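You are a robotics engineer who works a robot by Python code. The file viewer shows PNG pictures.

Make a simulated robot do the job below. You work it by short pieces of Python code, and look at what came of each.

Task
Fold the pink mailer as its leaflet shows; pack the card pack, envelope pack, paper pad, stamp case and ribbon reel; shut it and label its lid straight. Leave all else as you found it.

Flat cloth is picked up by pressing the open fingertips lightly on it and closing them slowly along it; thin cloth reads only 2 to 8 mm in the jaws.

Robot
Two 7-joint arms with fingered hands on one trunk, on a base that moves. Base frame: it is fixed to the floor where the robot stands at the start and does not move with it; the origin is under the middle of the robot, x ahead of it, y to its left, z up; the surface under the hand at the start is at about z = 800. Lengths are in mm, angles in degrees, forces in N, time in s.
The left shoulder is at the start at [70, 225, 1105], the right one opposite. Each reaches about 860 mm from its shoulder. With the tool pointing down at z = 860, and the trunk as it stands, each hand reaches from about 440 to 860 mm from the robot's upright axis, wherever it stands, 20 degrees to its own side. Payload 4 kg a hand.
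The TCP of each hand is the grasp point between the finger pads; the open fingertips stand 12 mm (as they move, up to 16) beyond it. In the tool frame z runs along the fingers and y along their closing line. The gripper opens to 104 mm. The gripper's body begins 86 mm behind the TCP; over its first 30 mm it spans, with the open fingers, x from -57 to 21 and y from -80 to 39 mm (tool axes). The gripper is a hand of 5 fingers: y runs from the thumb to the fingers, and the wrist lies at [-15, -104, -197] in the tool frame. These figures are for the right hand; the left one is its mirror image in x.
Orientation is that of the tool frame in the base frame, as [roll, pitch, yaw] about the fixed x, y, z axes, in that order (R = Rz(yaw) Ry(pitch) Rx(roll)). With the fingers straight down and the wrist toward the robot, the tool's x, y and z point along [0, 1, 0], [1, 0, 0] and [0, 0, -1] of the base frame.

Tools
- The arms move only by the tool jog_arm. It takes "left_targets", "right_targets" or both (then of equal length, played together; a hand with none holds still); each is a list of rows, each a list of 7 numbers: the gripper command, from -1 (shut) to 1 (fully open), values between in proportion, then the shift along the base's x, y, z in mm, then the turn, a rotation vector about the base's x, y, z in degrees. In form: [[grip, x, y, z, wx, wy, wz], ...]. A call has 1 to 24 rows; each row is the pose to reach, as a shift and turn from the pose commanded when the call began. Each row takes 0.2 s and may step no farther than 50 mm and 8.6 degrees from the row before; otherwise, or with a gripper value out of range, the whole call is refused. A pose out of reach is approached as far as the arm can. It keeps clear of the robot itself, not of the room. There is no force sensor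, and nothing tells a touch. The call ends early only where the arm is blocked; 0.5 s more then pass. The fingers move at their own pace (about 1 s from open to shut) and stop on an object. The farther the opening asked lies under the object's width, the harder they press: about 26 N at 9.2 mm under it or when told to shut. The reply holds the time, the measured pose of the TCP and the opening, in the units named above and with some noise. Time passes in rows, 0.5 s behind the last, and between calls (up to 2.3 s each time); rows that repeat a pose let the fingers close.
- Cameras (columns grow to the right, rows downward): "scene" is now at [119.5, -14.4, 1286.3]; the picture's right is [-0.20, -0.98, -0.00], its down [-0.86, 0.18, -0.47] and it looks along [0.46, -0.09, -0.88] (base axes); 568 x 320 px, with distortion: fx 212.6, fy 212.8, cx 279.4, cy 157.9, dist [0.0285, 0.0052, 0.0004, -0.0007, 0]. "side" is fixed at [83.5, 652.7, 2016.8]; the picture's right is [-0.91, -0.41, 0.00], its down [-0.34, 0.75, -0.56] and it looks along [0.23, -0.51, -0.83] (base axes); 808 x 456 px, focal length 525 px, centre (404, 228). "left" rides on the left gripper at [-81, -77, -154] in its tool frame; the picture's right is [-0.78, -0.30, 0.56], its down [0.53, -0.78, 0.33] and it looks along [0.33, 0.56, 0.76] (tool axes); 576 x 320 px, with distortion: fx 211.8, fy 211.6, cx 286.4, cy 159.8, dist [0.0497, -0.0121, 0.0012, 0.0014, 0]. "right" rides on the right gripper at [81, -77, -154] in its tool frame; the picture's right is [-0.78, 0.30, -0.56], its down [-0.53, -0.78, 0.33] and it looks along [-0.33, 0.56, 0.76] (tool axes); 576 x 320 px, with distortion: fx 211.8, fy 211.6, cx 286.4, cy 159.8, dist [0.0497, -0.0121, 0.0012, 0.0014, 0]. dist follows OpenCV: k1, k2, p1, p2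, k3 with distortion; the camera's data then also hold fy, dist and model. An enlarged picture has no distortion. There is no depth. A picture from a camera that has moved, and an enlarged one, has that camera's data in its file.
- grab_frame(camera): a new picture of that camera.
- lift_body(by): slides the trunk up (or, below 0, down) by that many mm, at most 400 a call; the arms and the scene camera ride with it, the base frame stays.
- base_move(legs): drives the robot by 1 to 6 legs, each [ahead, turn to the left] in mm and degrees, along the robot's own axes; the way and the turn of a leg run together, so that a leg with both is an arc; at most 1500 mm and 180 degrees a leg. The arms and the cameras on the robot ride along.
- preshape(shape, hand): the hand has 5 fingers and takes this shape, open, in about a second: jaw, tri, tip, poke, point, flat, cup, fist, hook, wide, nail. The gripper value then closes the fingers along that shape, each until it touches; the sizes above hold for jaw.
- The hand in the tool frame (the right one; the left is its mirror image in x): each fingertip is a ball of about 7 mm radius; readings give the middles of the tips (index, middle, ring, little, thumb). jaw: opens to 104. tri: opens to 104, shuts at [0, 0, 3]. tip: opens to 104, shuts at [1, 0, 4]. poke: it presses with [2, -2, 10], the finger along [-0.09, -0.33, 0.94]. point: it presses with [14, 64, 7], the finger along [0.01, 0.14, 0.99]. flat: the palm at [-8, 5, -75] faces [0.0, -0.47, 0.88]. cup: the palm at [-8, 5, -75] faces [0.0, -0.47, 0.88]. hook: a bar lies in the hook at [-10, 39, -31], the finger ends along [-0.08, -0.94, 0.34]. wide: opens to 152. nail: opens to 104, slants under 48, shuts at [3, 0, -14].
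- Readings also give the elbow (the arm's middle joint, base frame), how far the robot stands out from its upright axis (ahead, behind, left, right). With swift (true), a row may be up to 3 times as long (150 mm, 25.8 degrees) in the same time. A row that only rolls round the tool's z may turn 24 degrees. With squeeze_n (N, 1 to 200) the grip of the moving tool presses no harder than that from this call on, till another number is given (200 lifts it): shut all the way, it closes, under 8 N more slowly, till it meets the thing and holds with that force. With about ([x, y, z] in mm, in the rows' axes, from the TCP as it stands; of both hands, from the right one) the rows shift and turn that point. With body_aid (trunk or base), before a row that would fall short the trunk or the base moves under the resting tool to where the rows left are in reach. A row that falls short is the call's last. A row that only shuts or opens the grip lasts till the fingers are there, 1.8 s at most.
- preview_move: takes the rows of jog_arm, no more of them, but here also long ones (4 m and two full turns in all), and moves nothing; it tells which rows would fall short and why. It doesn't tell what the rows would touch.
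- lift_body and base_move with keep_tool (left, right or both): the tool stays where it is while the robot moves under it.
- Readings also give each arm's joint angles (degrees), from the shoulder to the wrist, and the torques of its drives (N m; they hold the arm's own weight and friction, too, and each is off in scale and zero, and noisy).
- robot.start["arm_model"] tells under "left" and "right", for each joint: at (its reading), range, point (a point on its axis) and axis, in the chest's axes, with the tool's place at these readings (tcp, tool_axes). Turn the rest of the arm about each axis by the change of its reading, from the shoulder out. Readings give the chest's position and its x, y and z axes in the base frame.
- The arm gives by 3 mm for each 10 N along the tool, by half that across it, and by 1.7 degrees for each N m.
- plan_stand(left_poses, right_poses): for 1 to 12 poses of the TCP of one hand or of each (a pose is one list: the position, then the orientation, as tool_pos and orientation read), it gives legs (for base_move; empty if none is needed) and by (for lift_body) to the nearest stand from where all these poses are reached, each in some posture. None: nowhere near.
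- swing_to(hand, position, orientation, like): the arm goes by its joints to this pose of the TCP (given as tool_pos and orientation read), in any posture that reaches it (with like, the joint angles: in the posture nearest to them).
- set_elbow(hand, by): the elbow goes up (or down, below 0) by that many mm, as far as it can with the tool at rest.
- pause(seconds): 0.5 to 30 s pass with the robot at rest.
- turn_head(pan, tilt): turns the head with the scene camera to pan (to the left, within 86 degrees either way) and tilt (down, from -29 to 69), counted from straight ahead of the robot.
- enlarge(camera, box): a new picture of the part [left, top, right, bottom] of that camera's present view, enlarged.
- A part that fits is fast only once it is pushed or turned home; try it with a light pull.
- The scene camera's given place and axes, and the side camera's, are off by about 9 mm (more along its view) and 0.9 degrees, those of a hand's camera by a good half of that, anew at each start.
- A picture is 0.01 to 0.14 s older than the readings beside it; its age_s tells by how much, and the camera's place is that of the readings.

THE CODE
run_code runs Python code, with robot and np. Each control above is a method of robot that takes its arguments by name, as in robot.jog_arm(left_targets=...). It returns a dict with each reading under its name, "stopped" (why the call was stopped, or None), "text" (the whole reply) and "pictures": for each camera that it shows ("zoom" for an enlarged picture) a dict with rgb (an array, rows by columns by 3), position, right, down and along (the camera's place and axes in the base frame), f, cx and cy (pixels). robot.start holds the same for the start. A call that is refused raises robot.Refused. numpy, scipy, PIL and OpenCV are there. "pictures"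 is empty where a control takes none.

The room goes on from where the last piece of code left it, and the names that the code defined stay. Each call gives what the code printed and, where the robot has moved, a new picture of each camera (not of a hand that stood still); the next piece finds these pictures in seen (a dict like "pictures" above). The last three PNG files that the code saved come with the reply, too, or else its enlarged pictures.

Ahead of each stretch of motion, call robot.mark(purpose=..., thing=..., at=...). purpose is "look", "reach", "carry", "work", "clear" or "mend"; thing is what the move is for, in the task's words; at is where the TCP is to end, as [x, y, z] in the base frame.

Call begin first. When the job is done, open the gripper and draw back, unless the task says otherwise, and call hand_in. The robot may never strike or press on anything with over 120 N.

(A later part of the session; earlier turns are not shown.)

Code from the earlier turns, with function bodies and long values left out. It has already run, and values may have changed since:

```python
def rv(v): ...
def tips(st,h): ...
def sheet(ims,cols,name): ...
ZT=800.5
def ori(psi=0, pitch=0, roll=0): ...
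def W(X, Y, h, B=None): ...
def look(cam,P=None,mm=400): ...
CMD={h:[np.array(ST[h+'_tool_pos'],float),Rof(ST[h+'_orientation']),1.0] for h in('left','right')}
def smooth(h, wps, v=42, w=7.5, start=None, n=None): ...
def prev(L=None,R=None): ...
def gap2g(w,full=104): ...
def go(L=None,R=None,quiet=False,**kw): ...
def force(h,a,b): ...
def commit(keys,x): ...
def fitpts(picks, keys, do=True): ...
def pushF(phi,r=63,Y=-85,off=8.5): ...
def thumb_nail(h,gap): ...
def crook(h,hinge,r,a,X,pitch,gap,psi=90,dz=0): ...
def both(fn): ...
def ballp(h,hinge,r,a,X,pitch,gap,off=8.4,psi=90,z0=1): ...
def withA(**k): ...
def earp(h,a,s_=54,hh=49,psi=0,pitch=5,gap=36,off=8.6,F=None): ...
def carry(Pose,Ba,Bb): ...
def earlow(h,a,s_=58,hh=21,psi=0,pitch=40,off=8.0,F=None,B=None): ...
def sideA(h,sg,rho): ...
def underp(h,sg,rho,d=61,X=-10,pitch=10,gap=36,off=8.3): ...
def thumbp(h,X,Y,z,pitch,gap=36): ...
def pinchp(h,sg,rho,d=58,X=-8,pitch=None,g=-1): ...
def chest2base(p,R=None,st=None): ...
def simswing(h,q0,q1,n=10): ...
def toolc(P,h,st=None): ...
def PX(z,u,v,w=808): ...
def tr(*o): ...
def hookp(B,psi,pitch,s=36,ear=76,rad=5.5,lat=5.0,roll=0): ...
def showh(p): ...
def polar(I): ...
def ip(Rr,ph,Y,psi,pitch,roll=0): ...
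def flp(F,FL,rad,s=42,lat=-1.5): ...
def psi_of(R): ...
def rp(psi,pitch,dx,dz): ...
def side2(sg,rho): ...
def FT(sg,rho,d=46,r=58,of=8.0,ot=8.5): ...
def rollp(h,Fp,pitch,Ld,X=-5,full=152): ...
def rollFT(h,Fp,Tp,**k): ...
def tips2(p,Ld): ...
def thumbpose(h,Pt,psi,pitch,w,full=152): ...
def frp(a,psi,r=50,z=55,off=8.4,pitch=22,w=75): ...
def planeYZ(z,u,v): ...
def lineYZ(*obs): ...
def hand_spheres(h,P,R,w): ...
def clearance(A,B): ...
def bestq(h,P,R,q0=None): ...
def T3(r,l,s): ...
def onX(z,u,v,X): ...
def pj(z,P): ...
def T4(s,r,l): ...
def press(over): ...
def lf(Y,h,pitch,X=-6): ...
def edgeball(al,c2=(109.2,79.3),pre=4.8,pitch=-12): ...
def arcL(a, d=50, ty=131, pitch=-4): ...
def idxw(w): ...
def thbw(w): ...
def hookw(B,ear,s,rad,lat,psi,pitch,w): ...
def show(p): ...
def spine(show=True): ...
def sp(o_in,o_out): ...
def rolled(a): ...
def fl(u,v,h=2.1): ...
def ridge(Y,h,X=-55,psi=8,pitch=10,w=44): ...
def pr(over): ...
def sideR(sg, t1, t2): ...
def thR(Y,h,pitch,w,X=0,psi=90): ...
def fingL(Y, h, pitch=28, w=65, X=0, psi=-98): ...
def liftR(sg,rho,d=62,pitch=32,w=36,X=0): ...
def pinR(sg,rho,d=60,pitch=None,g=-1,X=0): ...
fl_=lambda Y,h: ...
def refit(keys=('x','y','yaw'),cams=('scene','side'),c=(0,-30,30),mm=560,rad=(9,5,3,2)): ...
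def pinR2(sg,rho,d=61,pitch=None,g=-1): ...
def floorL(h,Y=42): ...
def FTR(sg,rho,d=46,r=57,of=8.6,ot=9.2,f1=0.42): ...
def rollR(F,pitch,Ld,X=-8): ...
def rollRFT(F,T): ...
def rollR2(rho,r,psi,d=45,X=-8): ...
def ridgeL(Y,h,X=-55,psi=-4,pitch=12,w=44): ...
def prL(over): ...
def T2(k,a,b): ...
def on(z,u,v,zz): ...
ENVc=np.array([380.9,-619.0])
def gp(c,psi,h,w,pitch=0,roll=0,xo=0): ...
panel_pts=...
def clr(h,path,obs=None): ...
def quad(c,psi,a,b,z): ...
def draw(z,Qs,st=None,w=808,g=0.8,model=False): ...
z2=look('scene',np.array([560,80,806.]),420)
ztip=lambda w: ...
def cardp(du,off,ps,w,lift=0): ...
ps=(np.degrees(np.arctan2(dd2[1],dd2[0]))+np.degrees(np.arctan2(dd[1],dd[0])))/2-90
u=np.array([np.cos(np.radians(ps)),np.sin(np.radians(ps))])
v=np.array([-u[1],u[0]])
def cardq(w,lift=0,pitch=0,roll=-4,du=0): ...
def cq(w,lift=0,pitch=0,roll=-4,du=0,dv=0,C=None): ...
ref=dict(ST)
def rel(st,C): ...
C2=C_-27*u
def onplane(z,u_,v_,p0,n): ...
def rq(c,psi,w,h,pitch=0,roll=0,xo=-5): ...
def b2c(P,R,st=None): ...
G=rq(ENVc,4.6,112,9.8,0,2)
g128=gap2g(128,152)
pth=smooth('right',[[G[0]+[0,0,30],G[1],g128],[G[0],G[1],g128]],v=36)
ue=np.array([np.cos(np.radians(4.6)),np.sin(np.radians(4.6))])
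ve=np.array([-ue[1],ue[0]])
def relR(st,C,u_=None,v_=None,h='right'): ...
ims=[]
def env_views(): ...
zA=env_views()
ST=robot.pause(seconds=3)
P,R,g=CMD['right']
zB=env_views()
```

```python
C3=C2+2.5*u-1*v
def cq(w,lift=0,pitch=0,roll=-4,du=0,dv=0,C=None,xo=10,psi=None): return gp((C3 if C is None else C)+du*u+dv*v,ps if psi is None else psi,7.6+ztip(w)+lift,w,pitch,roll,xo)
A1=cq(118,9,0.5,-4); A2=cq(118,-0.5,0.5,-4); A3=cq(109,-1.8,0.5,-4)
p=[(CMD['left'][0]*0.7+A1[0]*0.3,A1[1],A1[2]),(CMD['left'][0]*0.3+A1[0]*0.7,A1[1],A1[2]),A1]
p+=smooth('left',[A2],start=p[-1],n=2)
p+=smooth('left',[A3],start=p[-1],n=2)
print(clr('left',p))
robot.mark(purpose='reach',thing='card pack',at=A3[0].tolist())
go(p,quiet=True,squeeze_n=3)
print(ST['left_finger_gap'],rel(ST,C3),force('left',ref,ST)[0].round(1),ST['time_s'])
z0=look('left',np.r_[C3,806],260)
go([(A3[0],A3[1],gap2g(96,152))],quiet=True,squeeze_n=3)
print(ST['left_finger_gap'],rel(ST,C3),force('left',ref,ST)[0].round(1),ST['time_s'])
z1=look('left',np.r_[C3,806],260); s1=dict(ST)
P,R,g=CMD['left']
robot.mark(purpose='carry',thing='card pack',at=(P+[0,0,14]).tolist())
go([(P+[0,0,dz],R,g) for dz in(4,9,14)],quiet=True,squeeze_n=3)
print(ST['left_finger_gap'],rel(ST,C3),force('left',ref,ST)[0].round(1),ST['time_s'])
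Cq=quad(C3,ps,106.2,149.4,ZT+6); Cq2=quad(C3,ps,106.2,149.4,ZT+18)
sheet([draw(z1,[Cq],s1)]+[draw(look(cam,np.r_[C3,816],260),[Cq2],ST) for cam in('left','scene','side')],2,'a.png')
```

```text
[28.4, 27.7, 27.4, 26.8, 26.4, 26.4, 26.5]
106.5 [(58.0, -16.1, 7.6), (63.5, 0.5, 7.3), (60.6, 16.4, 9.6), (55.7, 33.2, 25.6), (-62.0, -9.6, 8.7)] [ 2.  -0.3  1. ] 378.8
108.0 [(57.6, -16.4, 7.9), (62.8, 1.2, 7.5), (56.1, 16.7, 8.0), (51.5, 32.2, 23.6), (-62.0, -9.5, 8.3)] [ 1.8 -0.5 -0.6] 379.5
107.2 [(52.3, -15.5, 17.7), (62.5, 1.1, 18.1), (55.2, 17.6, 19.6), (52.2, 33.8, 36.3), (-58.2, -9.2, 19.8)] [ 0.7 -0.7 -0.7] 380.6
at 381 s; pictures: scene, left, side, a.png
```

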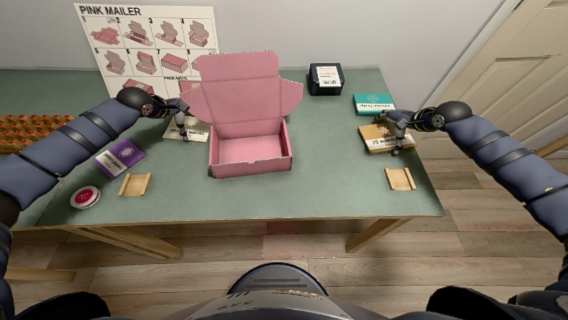

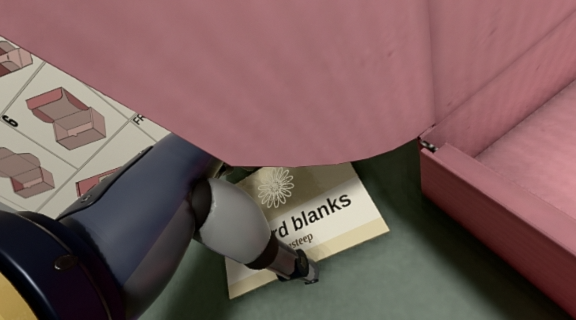

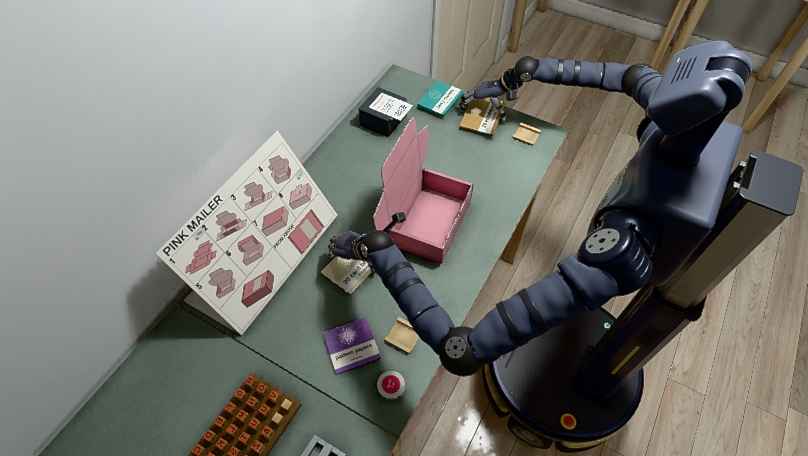

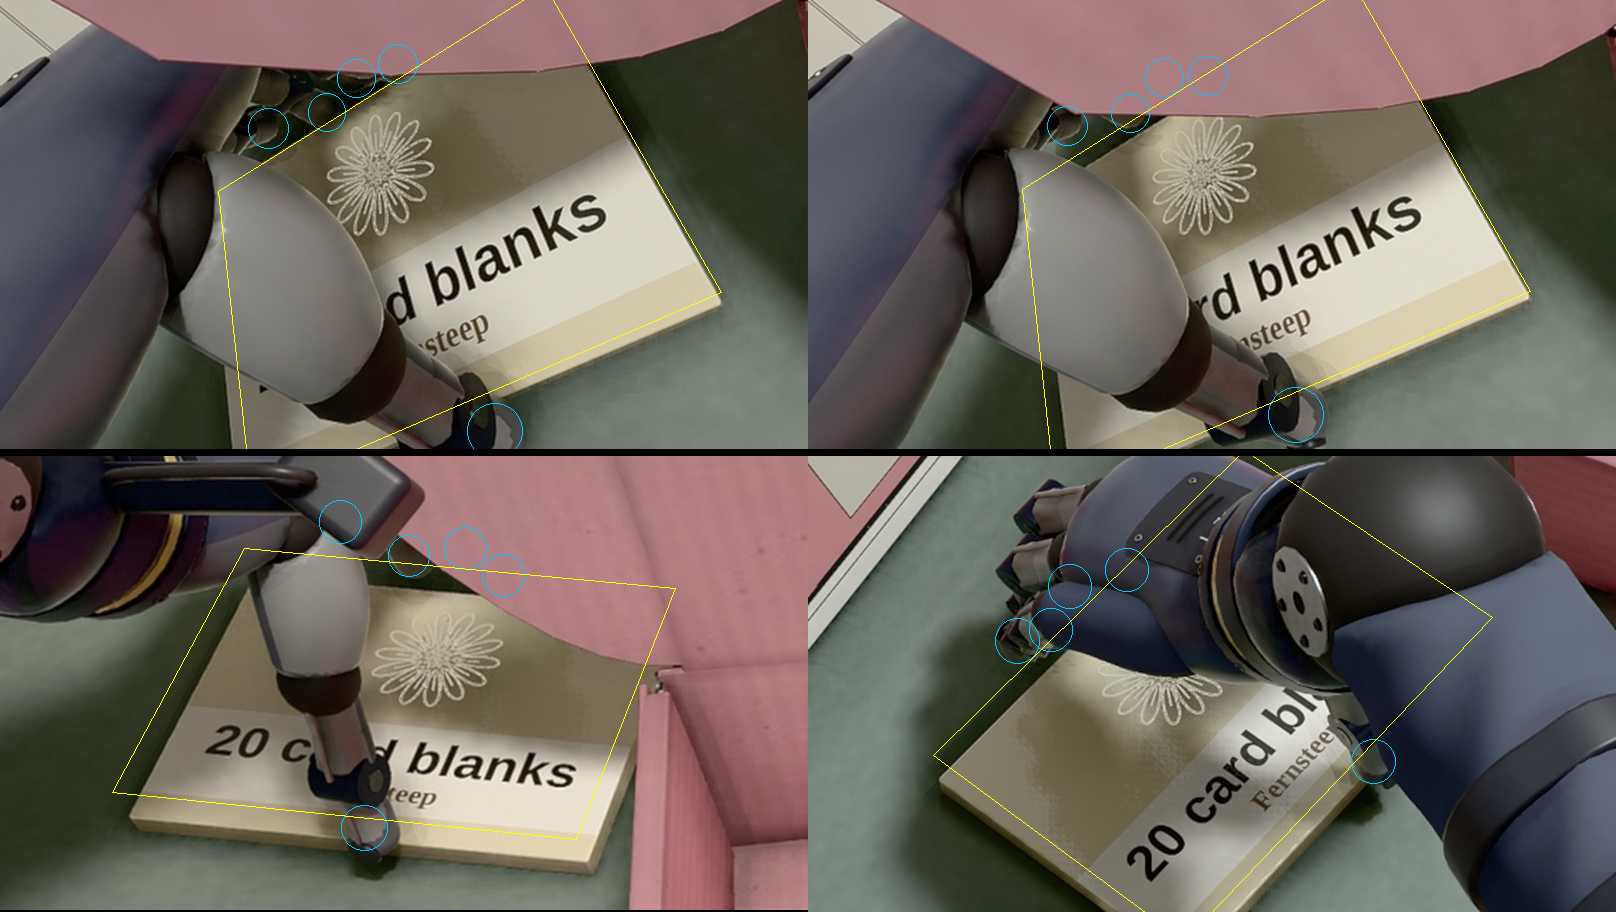

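```python
ims=[]
for cam,P,mm in [('side',(240,70,800),420),('scene',(240,70,800),420)]:
    z=look(cam,P,mm); ims.append(draw(z,[np.array([[194,252,ZT],[155,-145,ZT]])],None,model=True)); globals()['z%d'%len(ims)]=z
sheet(ims,2,'a.png')
C3b=C3.copy()
wp=[cq(106,-0.3,0.5,-3,C=C3b),cq(106,-0.3,0.5,-3,C=np.array([482,60]),psi=-55),cq(106,-0.3,0.5,-3,C=np.array([440,58]),psi=-92),cq(106,-0.3,0.5,-3,C=np.array([330,56]),psi=-96),cq(106,-0.3,0.5,-3,C=np.array([185,55]),psi=-96),cq(106,-8,0,4,C=np.array([185,55]),psi=-96,xo=30)]
pth=smooth('left',wp); print(len(pth),clr('left',pth)); r=prev(pth)
```

```text
19 [29.8, 34.9, 37.7, 40.4, 39.9, 38.5, 35.2, 31.3, 27.7, 24.8, 24.2, 23.8, 28.3, 27.6, 27.6, 28.1, 48.7, 74.7, 96.1]
every row is in reach
left fingertips at the last pose, as now bent (base frame): [[144.0, 5.0, 796.0], [160.0, -2.0, 798.0], [176.0, 1.0, 802.0], [190.0, 0.0, 820.0], [161.0, 116.0, 798.0]]
at 381 s; pictures: scene, side, a.png
```

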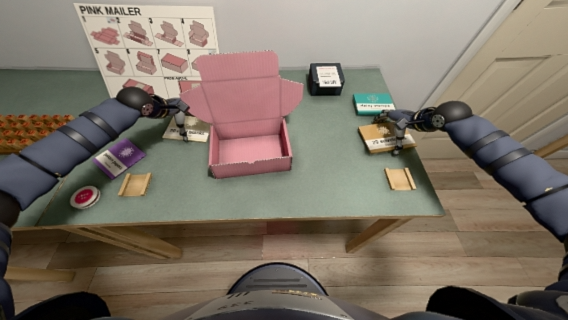

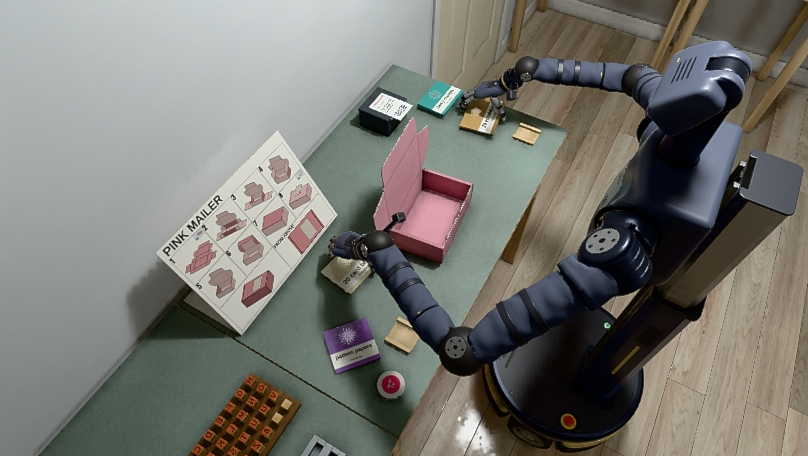

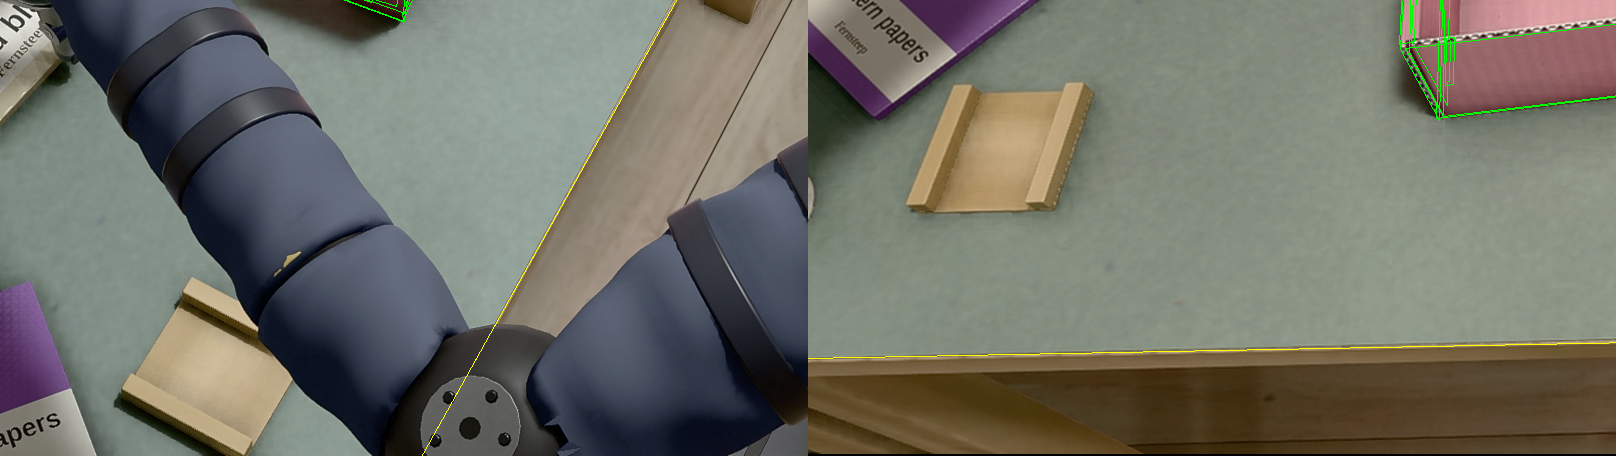

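```python
print(on(z2,247,210,ZT).round(0),on(z2,283,85,ZT+10).round(0))
A1=cq(117,7,0.5,-3); A2=cq(117,0,0.5,-3); A3=cq(106,-0.6,0.5,-3); g104=gap2g(104,152)
p=[(CMD['left'][0]*0.6+A1[0]*0.4,A1[1],A1[2]),A1]
p+=smooth('left',[A2],start=p[-1],n=2)
p+=[((A2[0]+A3[0])/2,A3[1],gap2g(109,152)),(A3[0],A3[1],g104)]
robot.mark(purpose='reach',thing='card pack',at=A3[0].tolist())
go(p,quiet=True,squeeze_n=8)
print(ST['left_finger_gap'],rel(ST,C3),ST['time_s'])
wp=[cq(106,-0.6,0.5,-3,C=np.array([482,60]),psi=-55),cq(106,-0.6,0.5,-3,C=np.array([440,56]),psi=-92),cq(106,-0.6,0.5,-3,C=np.array([330,51]),psi=-95.6),cq(106,-0.6,0.5,-3,C=np.array([225,50]),psi=-95.6)]
for a in wp: a[2]=g104
pth=smooth('left',wp,v=36)
robot.mark(purpose='carry',thing='card pack',at=wp[-1][0].tolist())
go(pth,quiet=True,squeeze_n=5)
C4=np.array([225,50.]); ps4=-95.6
u4=np.array([np.cos(np.radians(ps4)),np.sin(np.radians(ps4))]); v4=np.array([-u4[1],u4[0]])
print(ST['left_finger_gap'],relR(ST,C4,u4,v4,'left'),ST['time_s'])
EDGE=np.array([[194,252,ZT],[155,-145,ZT]])
zz=[look(cam,np.r_[C4,806],330) for cam in('left','scene','side')]
sheet([draw(z,[quad(C4,ps4,106.2,149.4,ZT+6),EDGE],ST) for z in zz],2,'a.png')
```

```text
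[259. 150. 800.] [327. 140. 810.]
110.9 [(60.2, -16.2, 9.8), (61.2, 0.2, 8.6), (59.9, 17.6, 9.4), (55.4, 33.3, 27.9), (-57.4, -11.1, 8.1)] 382.5
98.0 [(60.2, -16.0, 9.3), (59.3, 0.7, 8.6), (59.3, 16.8, 11.3), (52.9, 33.3, 25.0), (-57.6, -8.9, 10.4)] 386.4
at 386 s; pictures: scene, left, side, a.png
```

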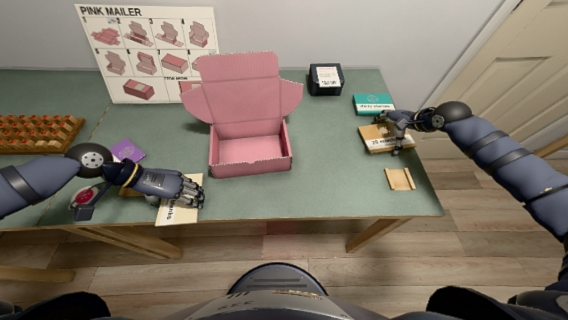

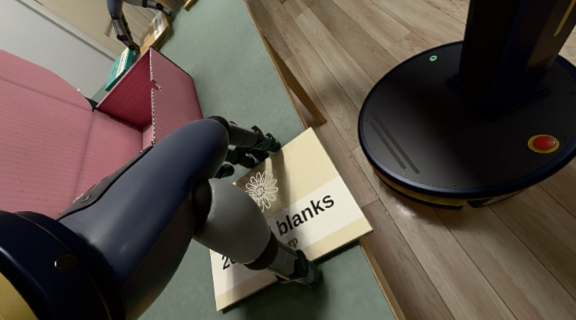

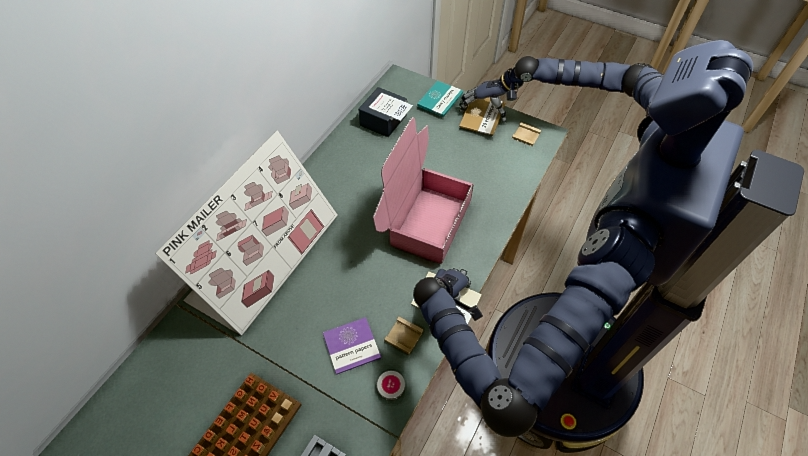

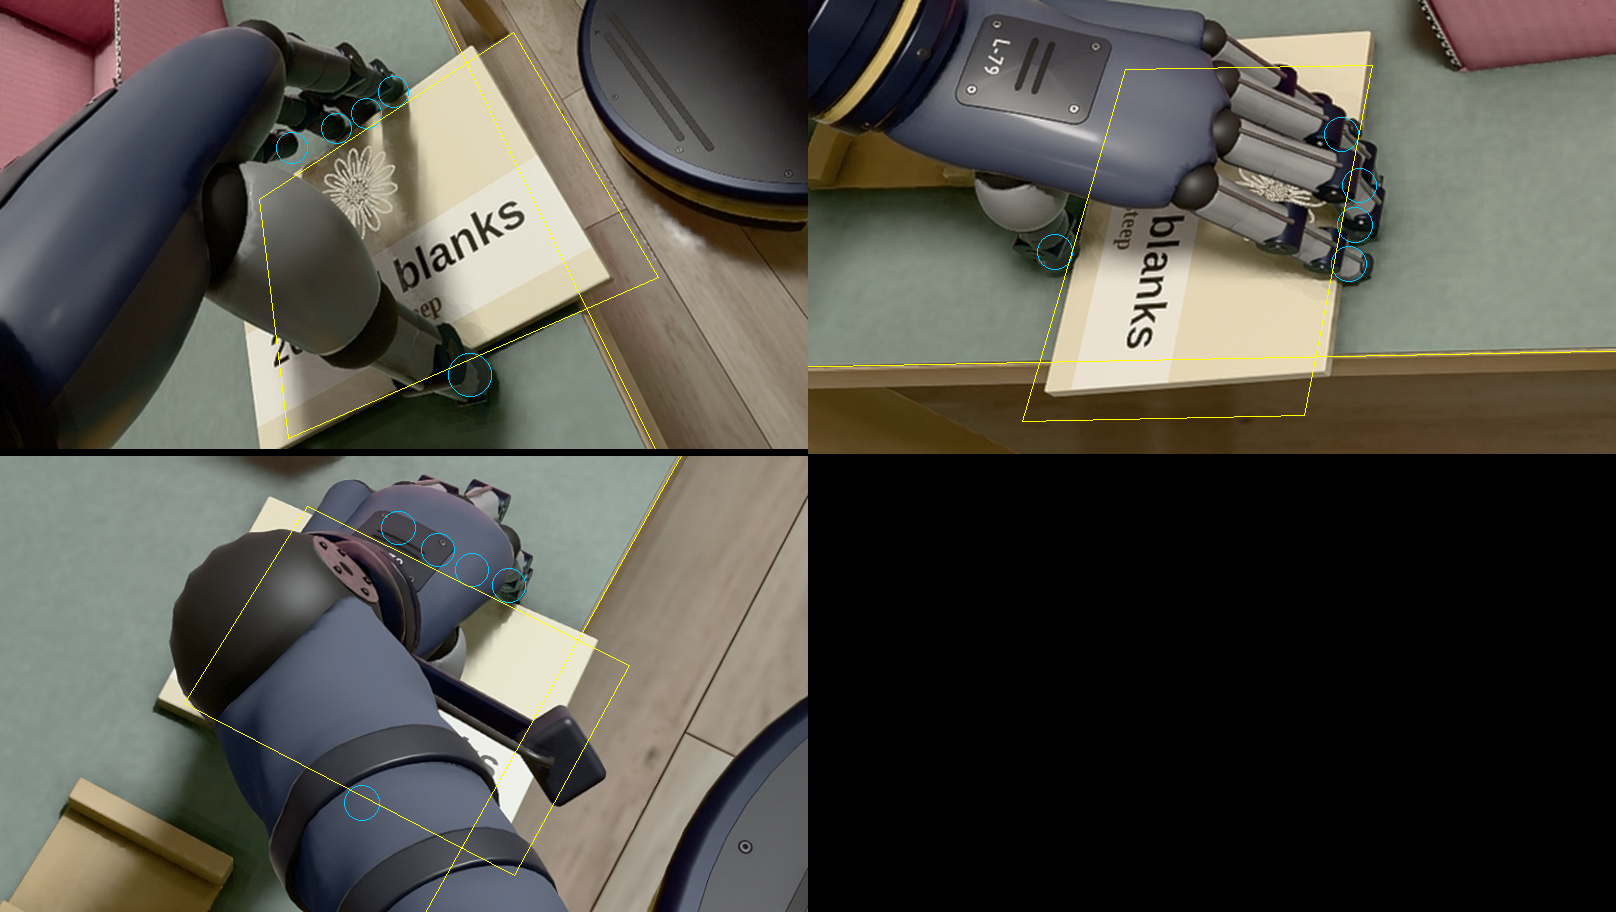

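```python
zl,zs_,zd=zz
pts={'nr':[on(zs_,523,371,ZT+6),on(zd,597,184,ZT+6),on(zl,471,46,ZT+6)],'nl':[on(zs_,237,388,ZT+6),on(zl,609,275,ZT+6)],'fr':[on(zs_,561,32,ZT+6),on(zd,270,42,ZT+6)],'fl':[on(zd,155,247,ZT+6)]}
ed=np.array([39,397.]); ed/=np.linalg.norm(ed); en=np.array([ed[1],-ed[0]]); E0=np.array([155,-145.])
for k,vv in pts.items(): print(k,[(a[:2].round(1).tolist(),round((a[:2]-E0)@en,1)) for a in vv])
print('edge by hand cam',[round((on(zl,a,b,ZT)[:2]-E0)@en,1) for a,b in((654,447),(584,311),(436,2))], 'outer',[round((on(zl,a,b,ZT)[:2]-E0)@en,1) for a,b in((668,447),(598,311))])
print([(round((q[:2]-E0)@en,1),round(q[2]-ZT,1)) for q in tips(ST,'left')])
z=look('left',[180,100,800],90); z5=look('scene',[180,120,800],100)
sheet([draw(z,[EDGE],None),draw(z5,[EDGE],None)],2,'a.png')
```

```text
nr [([161.5, -4.0], np.float64(-7.3)), ([161.4, -1.3], np.float64(-7.7)), ([163.0, -4.0], np.float64(-5.9))]
nl [([167.8, 104.0], np.float64(-11.6)), ([167.4, 102.8], np.float64(-11.9))]
fr [([311.0, -7.4], np.float64(141.8)), ([310.1, -7.3], np.float64(140.9))]
fl [([315.3, 100.4], np.float64(135.5))]
edge by hand cam [np.float64(0.2), np.float64(1.2), np.float64(0.7)] outer [np.float64(-3.3), np.float64(-2.8)]
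[(np.float64(34.6), np.float64(9.3)), (np.float64(51.3), np.float64(8.6)), (np.float64(67.4), np.float64(11.3)), (np.float64(83.9), np.float64(25.0)), (np.float64(41.7), np.float64(10.4))]
at 386 s; pictures: a.png
```

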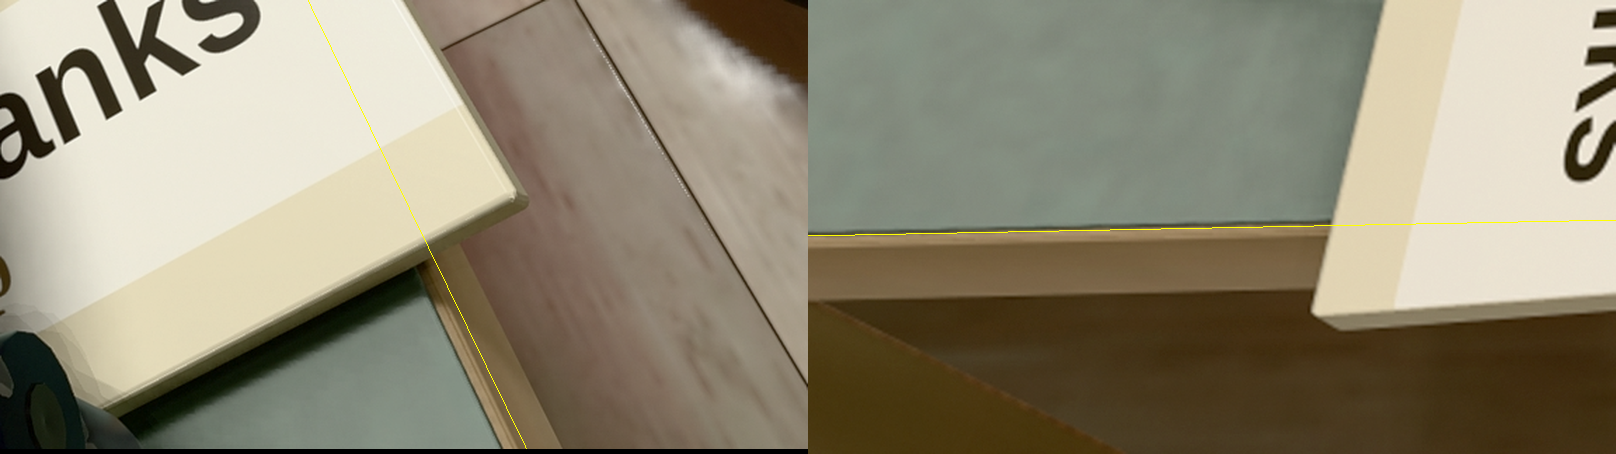

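```python
P,R,g=CMD['left']
T=[P-55*np.r_[en,0]+[0,0,-0.5],rv([0,0,0])@R,g]
robot.mark(purpose='carry',thing='card pack',at=T[0].tolist())
go([(P+(T[0]-P)*s,R,g) for s in(0.15,0.42,0.7,0.9,1)],quiet=True,squeeze_n=5)
print(ST['left_finger_gap'],[(round((q[:2]-E0)@en,1),round(q[2]-ZT,1)) for q in tips(ST,'left')])
C5=np.array([239,48.])-55*en
zz=[look(cam,np.r_[C5,806],330) for cam in('left','scene','side')]
sheet([draw(z,[quad(C5,-93,106.2,149.4,ZT+6),EDGE],ST) for z in zz],2,'a.png')
```

```text
98.0 [(np.float64(-20.3), np.float64(10.1)), (np.float64(-3.1), np.float64(8.8)), (np.float64(12.5), np.float64(12.1)), (np.float64(29.0), np.float64(25.8)), (np.float64(-13.3), np.float64(10.2))]
at 388 s; pictures: scene, left, side, a.png
```

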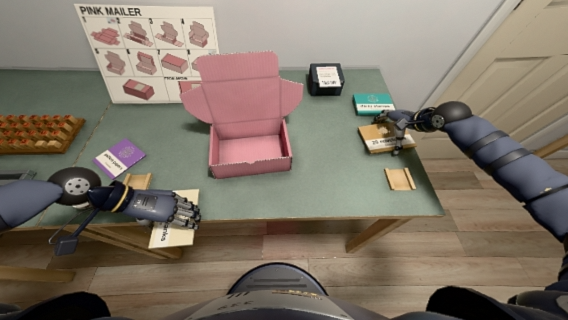

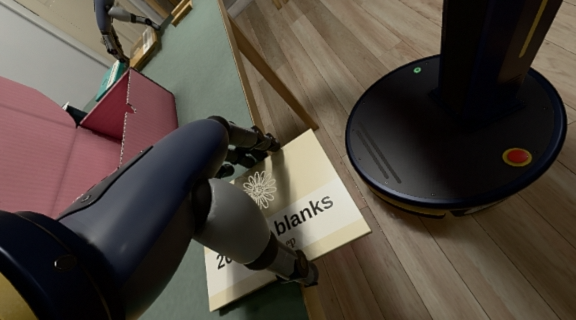

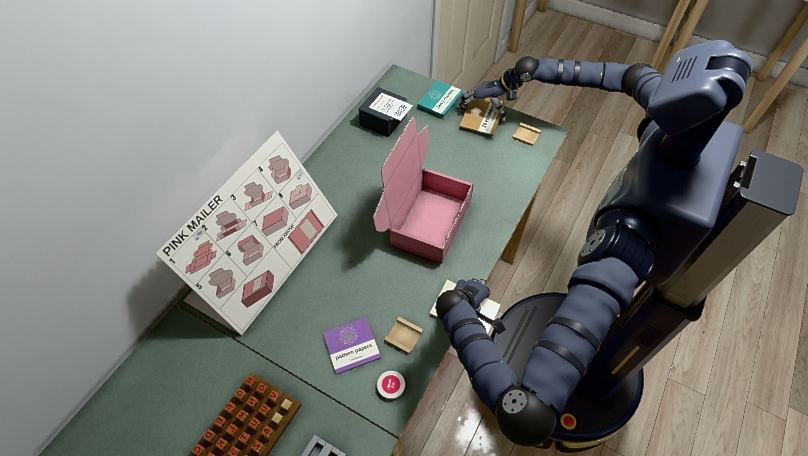

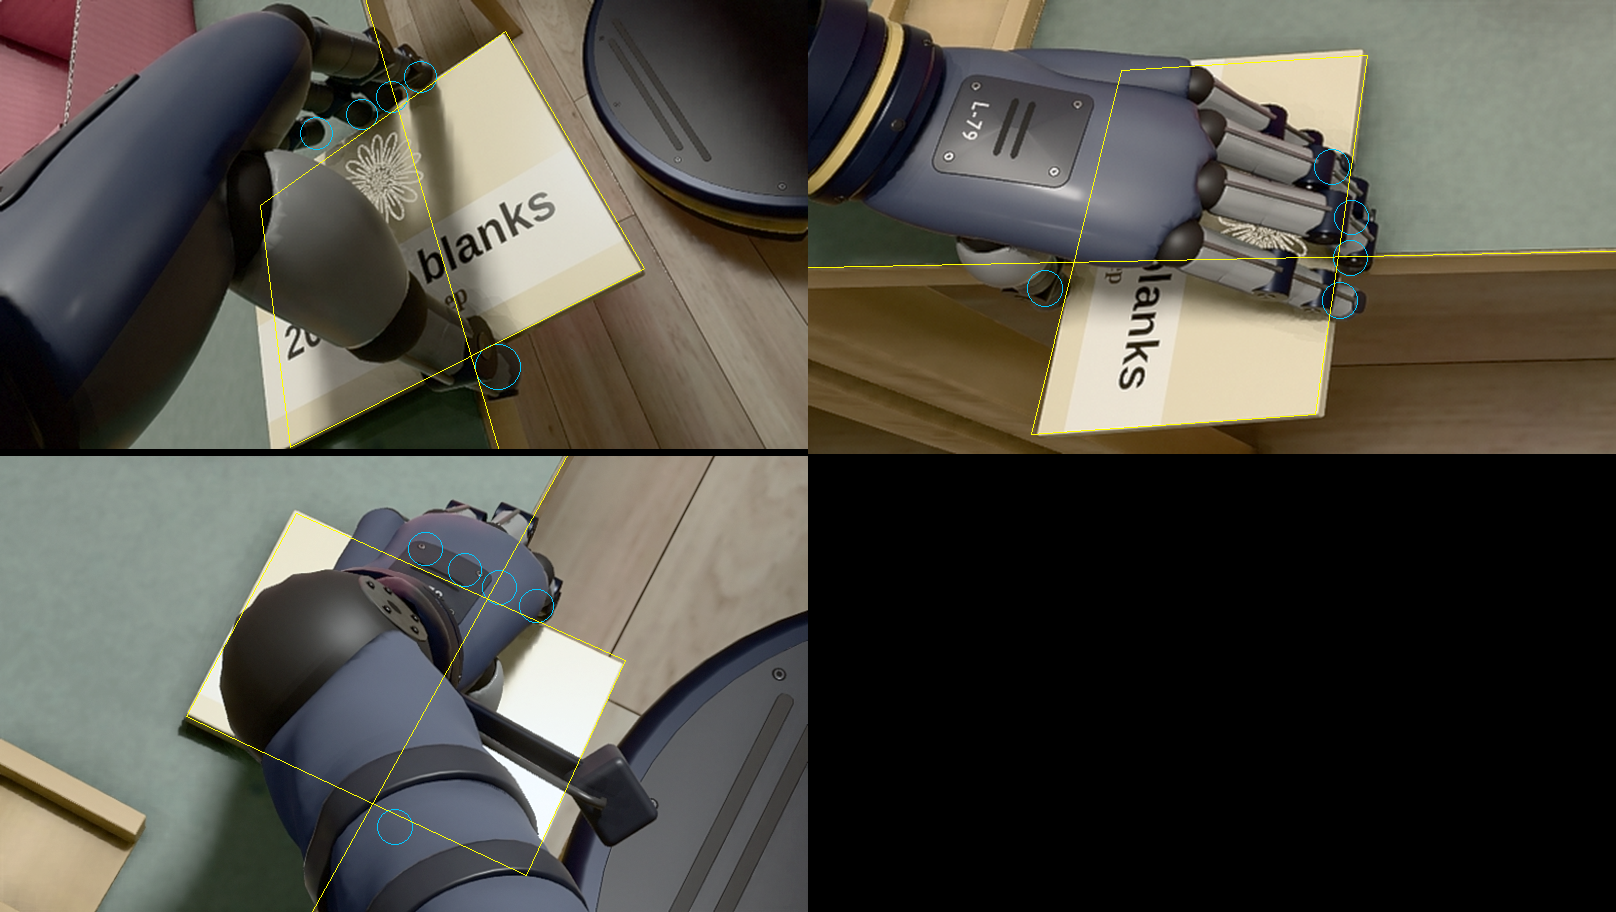

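```python
def tipsL(w):
    z=ztip(w); return np.array([[-6,w/2+6.7,z+0.8],[11,w/2+6.7,z+1.0],[27.5,w/2+7,z-2.5],[0,-w/2-7.8,z-0.5]])
def edge_grasp(C,psi,w,roll=8,pitch=0.5,dmid=-9.8,hring=7.6):
    R=ori(psi,pitch,roll); T=tipsL(w)@R.T
    uu=np.array([np.cos(np.radians(psi)),np.sin(np.radians(psi))]); vv=np.array([-uu[1],uu[0]])
    s=(dmid-((C+T[1,:2]-E0)@en))/(vv@en)
    P=np.r_[C+s*vv,ZT+hring-T[2,2]]
    return [P,R,gap2g(w,152)],P+T
C5=np.array([184.3,53.4]); ps5=-93
G,Tq=edge_grasp(C5,ps5,106); print([(round((q[:2]-E0)@en,1),round(q[2]-ZT,1)) for q in Tq], ((np.r_[C5,ZT+3]-G[0])@G[1]).round(1))
P,R,g=CMD['left']; g115=gap2g(115,152)
mid=[np.r_[G[0][:2]*0.85+P[:2]*0.15,P[2]*0.7+G[0][2]*0.3],ori(ps5-1,0.5,3),g115]
robot.mark(purpose='reach',thing='card pack',at=G[0].tolist())
go([(P,R,g115),mid,(G[0]-[0,0,0.5],G[1],gap2g(113,152)),(G[0],G[1],gap2g(110,152))],quiet=True,squeeze_n=8)
dE=lambda st:[(round(float((q[:2]-E0)@en),1),round(float(q[2]-ZT),1)) for q in tips(st,'left')]
u5=np.array([np.cos(np.radians(ps5)),np.sin(np.radians(ps5))]); v5=np.array([-u5[1],u5[0]])
print(ST['left_finger_gap'],dE(ST),relR(ST,C5,u5,v5,'left'),ST['time_s'])
go([(G[0],G[1],gap2g(90,152))],quiet=True,squeeze_n=6)
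print(ST['left_finger_gap'],dE(ST),relR(ST,C5,u5,v5,'left'),ST['time_s'])
zz=[look(cam,np.r_[C5,806],300) for cam in('left','scene','side')]
sheet([draw(z,[quad(C5,-93,106.2,149.4,ZT+6),EDGE],ST) for z in zz],2,'a.png')
```

```text
[(np.float64(-26.6), np.float64(-0.3)), (np.float64(-9.8), np.float64(1.8)), (np.float64(6.0), np.float64(7.6)), (np.float64(-26.4), np.float64(0.7))] [33.3  0.   4.6]
109.3 [(-27.3, 0.5), (-10.1, 1.8), (4.8, 9.9), (17.9, 31.4), (-27.3, 2.6)] [(59.5, -39.8, 0.5), (64.0, -22.8, 1.8), (63.4, -7.9, 9.9), (60.3, 5.4, 31.4), (-62.2, -34.2, 2.6)] 390.2
108.4 [(-27.7, 0.6), (-9.5, 1.2), (6.7, 7.8), (19.0, 26.1), (-28.3, 2.3)] [(59.1, -40.2, 0.6), (56.7, -21.9, 1.2), (55.4, -5.6, 7.8), (53.4, 6.8, 26.1), (-60.9, -35.3, 2.3)] 391.4
at 391 s; pictures: scene, left, side, a.png
```

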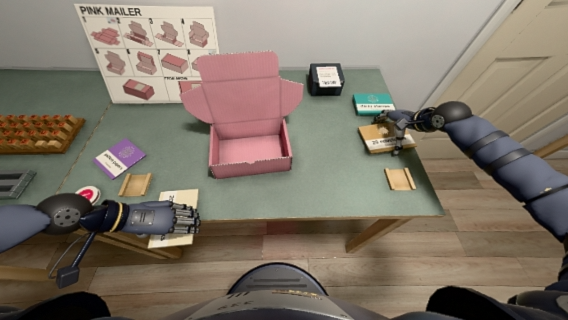

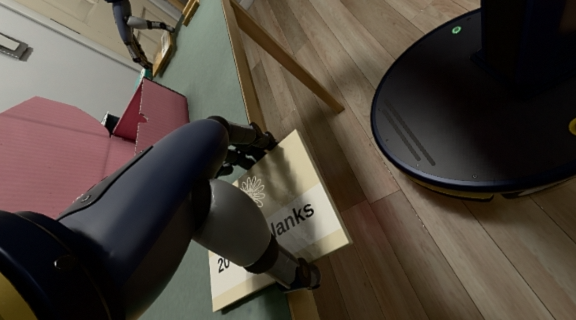

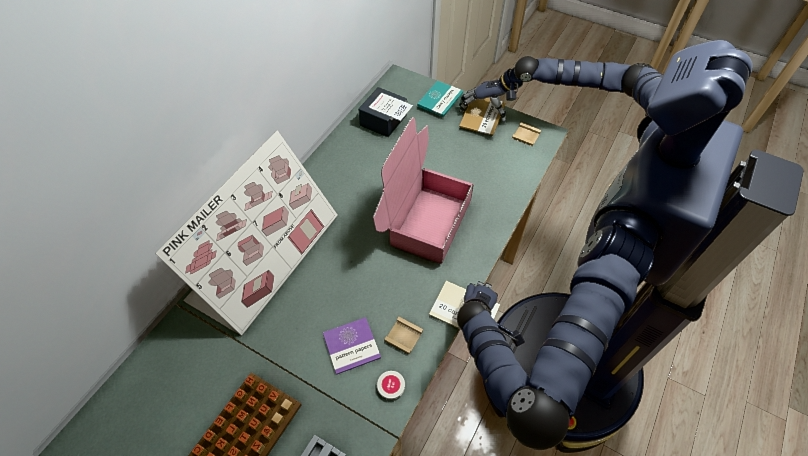

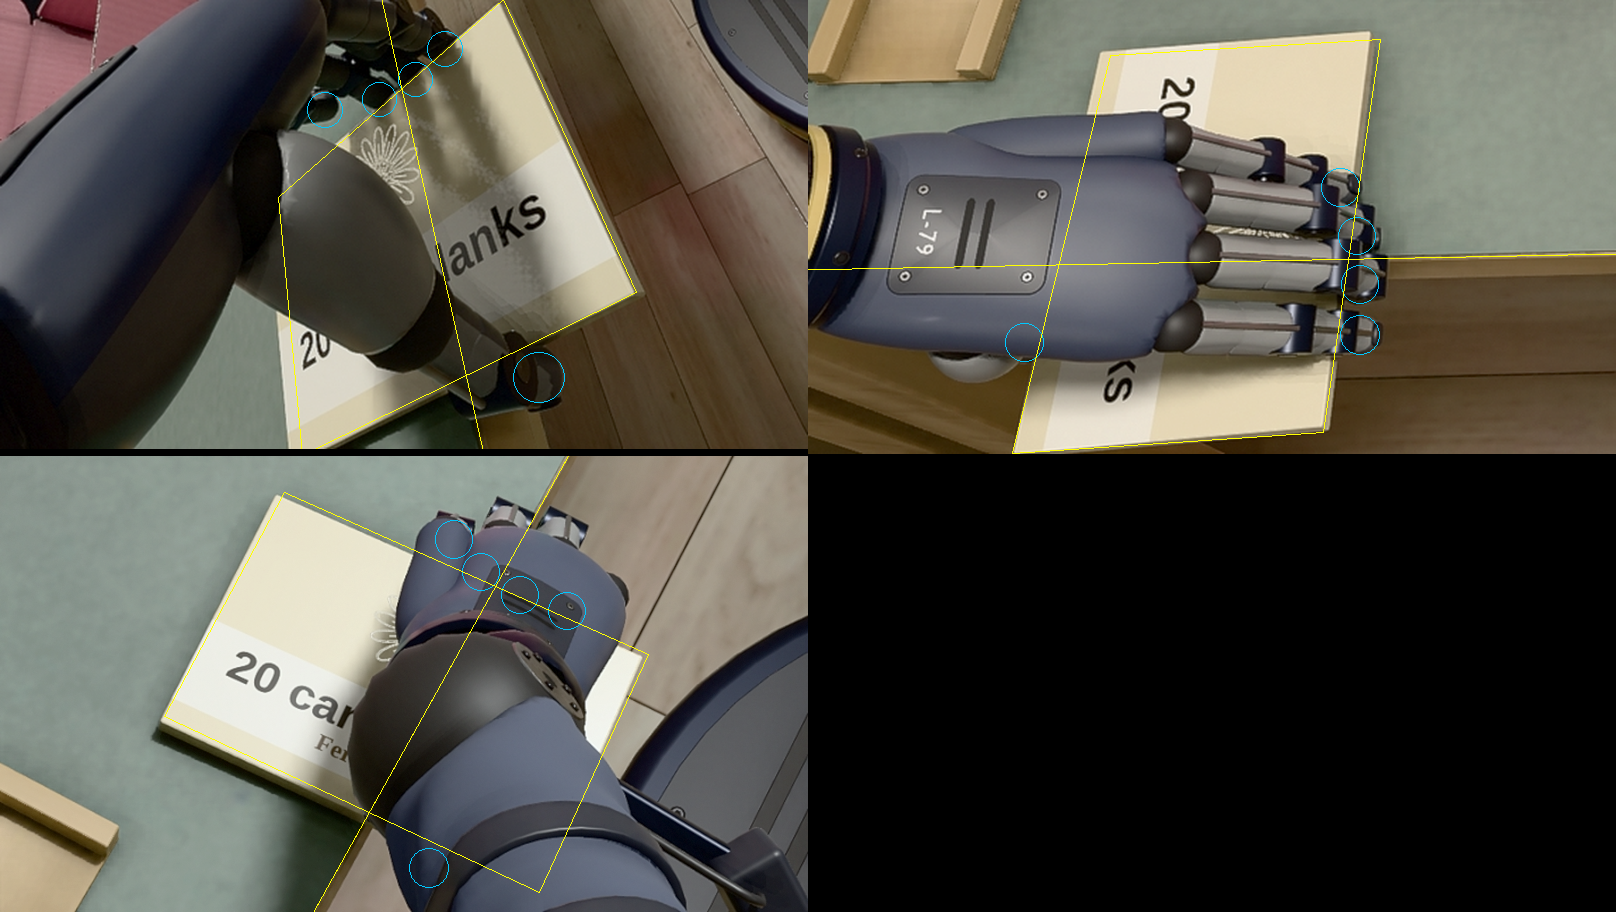

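```python
LID=panel_pts(['lid','DL','DR','T','B','L','R','L2','R2','F'],6)
cin=(np.r_[C5-2*u5,ZT+3]-G[0])@G[1]; gC=gap2g(90,152)
def carryL(c,h,psi,g=gC,roll=8,pitch=0.5):
    R=ori(psi,pitch,roll); return [np.r_[c[0],c[1],ZT+h]-R@cin,R,g]
for X in(-3,-1,1,3):
    print(X,[clr('left',[carryL(W(X,0,0),h,-1,gap2g(106,152))])[0] for h in(110,80,60,40,25,13)])
lift=[G[0]+[0,0,16],G[1],gC]
wp=[carryL((215,45),60,-84),carryL((270,5),115,-48),carryL(W(-25,75,0),124,-14),carryL(W(-4,8,0),112,-1),carryL(W(0,0,0),70,-1)]
pth=smooth('left',wp,v=45,w=8.2,start=lift); print(len(pth),clr('left',[(a[0],a[1],gap2g(106,152)) for a in pth]))
r=prev([tuple(lift)]+pth+[tuple(carryL(W(0,0,0),13,-1))])
robot.mark(purpose='carry',thing='card pack',at=carryL(W(0,0,0),13,-1)[0].tolist())
go([(G[0]+[0,0,dz],G[1],gC) for dz in(4,10,16)],quiet=True,squeeze_n=6)
print(ST['left_finger_gap'],relR(ST,C5,u5,v5,'left'),ST['time_s'])
zz=[look(cam,np.r_[C5,816],300) for cam in('left','scene','side')]
sheet([draw(z,[quad(C5-2*u5,-91,106.2,149.4,ZT+22),EDGE],ST) for z in zz],2,'a.png')
```

```text
-3 [16.2, 4.4, 2.2, -0.2, -0.1, -0.3]
-1 [14.3, 6.4, 4.2, 1.8, 1.9, 1.6]
1 [12.3, 8.3, 6.1, 3.8, 3.8, 3.6]
3 [10.4, 7.3, 5.7, 4.2, 3.1, 2.3]
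13 [64.8, 42.9, 33.5, 27.7, 26.9, 28.5, 36.5, 44.9, 48.2, 40.7, 29.4, 17.4, 6.0]
every row is in reach
left fingertips at the last pose, as now bent (base frame): [[425.0, -199.0, 811.0], [423.0, -182.0, 811.0], [422.0, -166.0, 818.0], [420.0, -153.0, 837.0], [306.0, -193.0, 813.0]]
106.7 [(59.3, -38.7, 16.2), (57.0, -21.0, 17.2), (55.6, -6.3, 23.4), (53.8, 7.6, 42.1), (-60.6, -33.2, 18.7)] 392.5
at 392 s; pictures: scene, left, side, a.png
```

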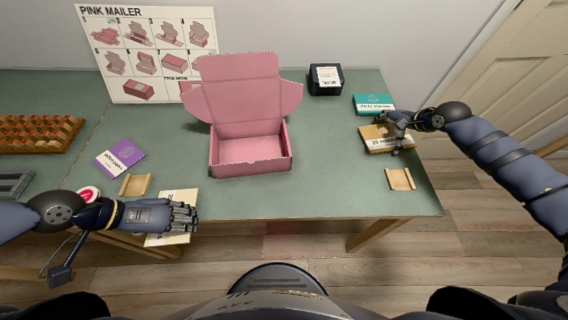

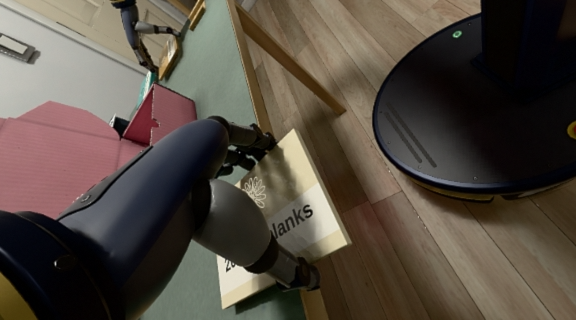

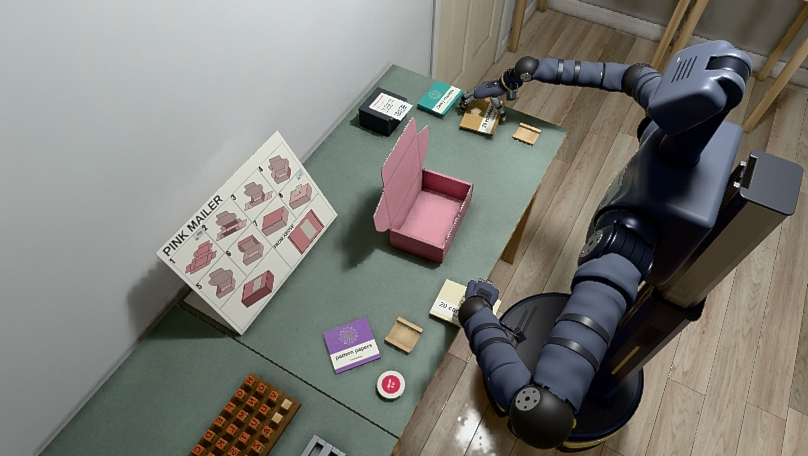

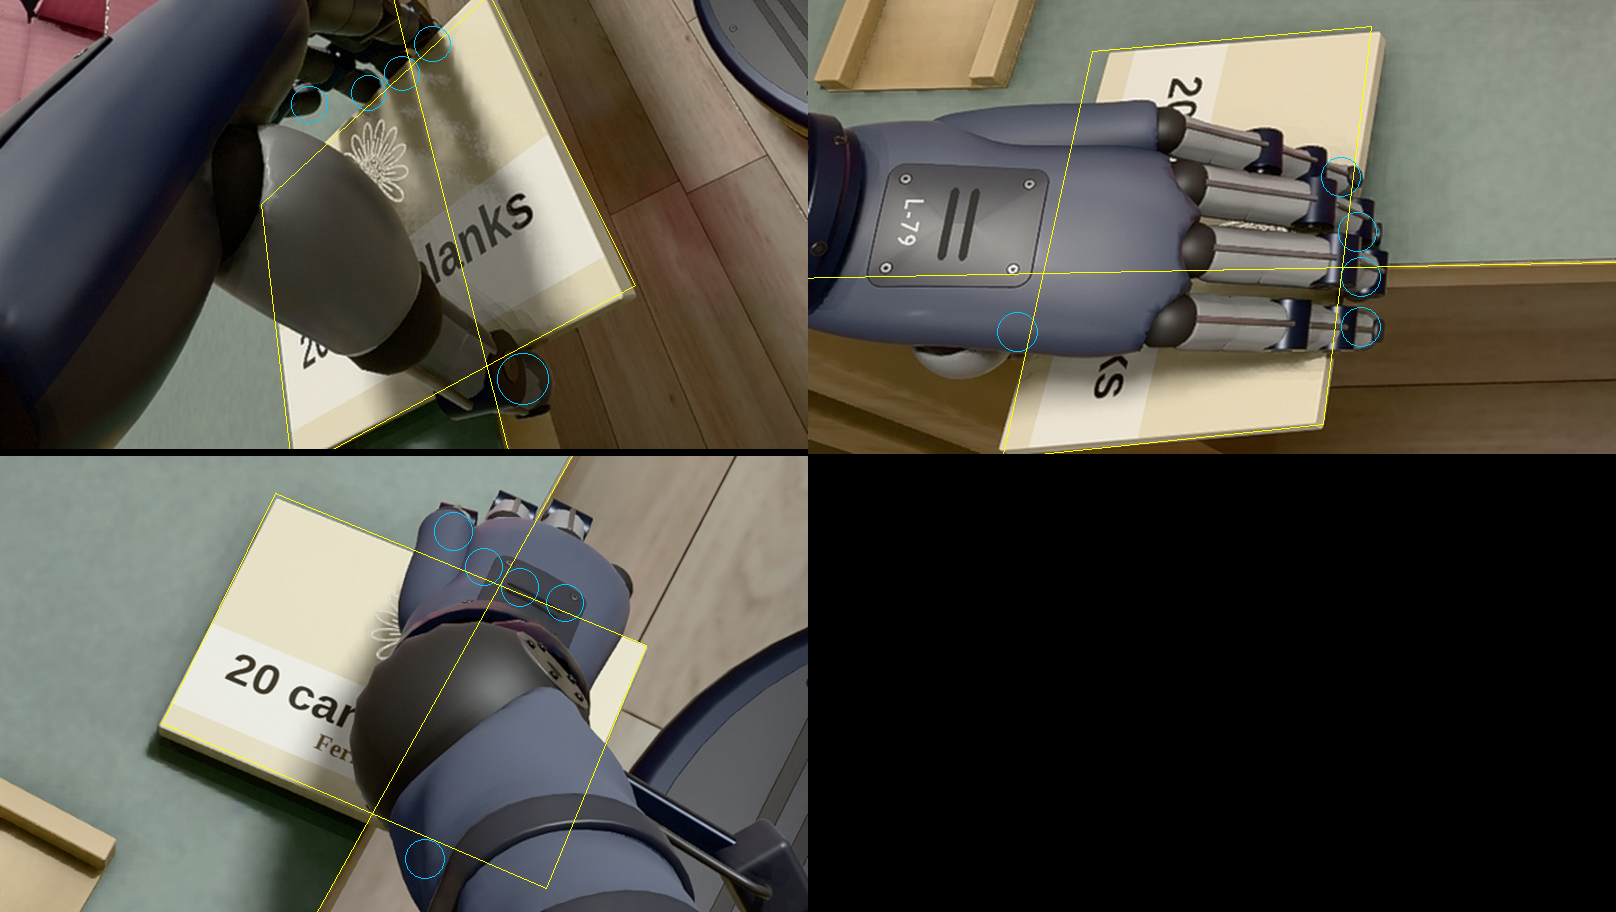

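```python
wp=[carryL((220,45),64,-84,roll=9),carryL((272,5),120,-48,roll=10),carryL(W(-25,72,0),128,-14,roll=11),carryL(W(-2,6,0),114,-1.5,roll=11),carryL(W(1.3,0,0),74,-1.5,roll=11),carryL(W(1.5,0,0),34,-1.5,roll=11)]
pth=smooth('left',wp,v=45,w=8.2); print(len(pth),clr('left',[(a[0],a[1],gap2g(106,152)) for a in pth]))
go(pth,squeeze_n=6)
zz=[look(cam,W(0,0,30),330) for cam in('left','scene','side')]
sheet([draw(z,[quad(W(0,0,0)[:2],1,106.2,149.4,ZT+37)],ST,model=True) for z in zz],2,'a.png')
```

```text
14 [64.1, 42.8, 33.7, 30.3, 29.9, 31.8, 38.6, 47.6, 51.3, 43.6, 31.2, 16.4, 8.4, 3.9]
left loc [  2.5 -32.3  30.2] err [ 0.5  1.3 -2. ] dang 0.3 gap 89.1 wide q [45, 16, -67, 101, 9, -101, 64] elb [-182.  246.  165.]
   index [ 54.  -39.1  25.3] middle [ 55.4 -23.1  28.8] thumb [-50.2 -29.4  26.7]
right loc [   7.8 -454.5   11.7] err [ 1.   0.5 -0.1] dang 0.3 gap 125.1 wide q [32, 58, -39, 89, 59, -50, 10] elb [-403. -527.  237.]
   index [  76.4 -444.1   15.2] middle [  78.4 -461.    13.3] thumb [ -61.7 -459.1   15.7]
t 395.8 chest [-153.6, -181.5, 1187.7] stopped None
at 396 s; pictures: scene, left, side, a.png
```

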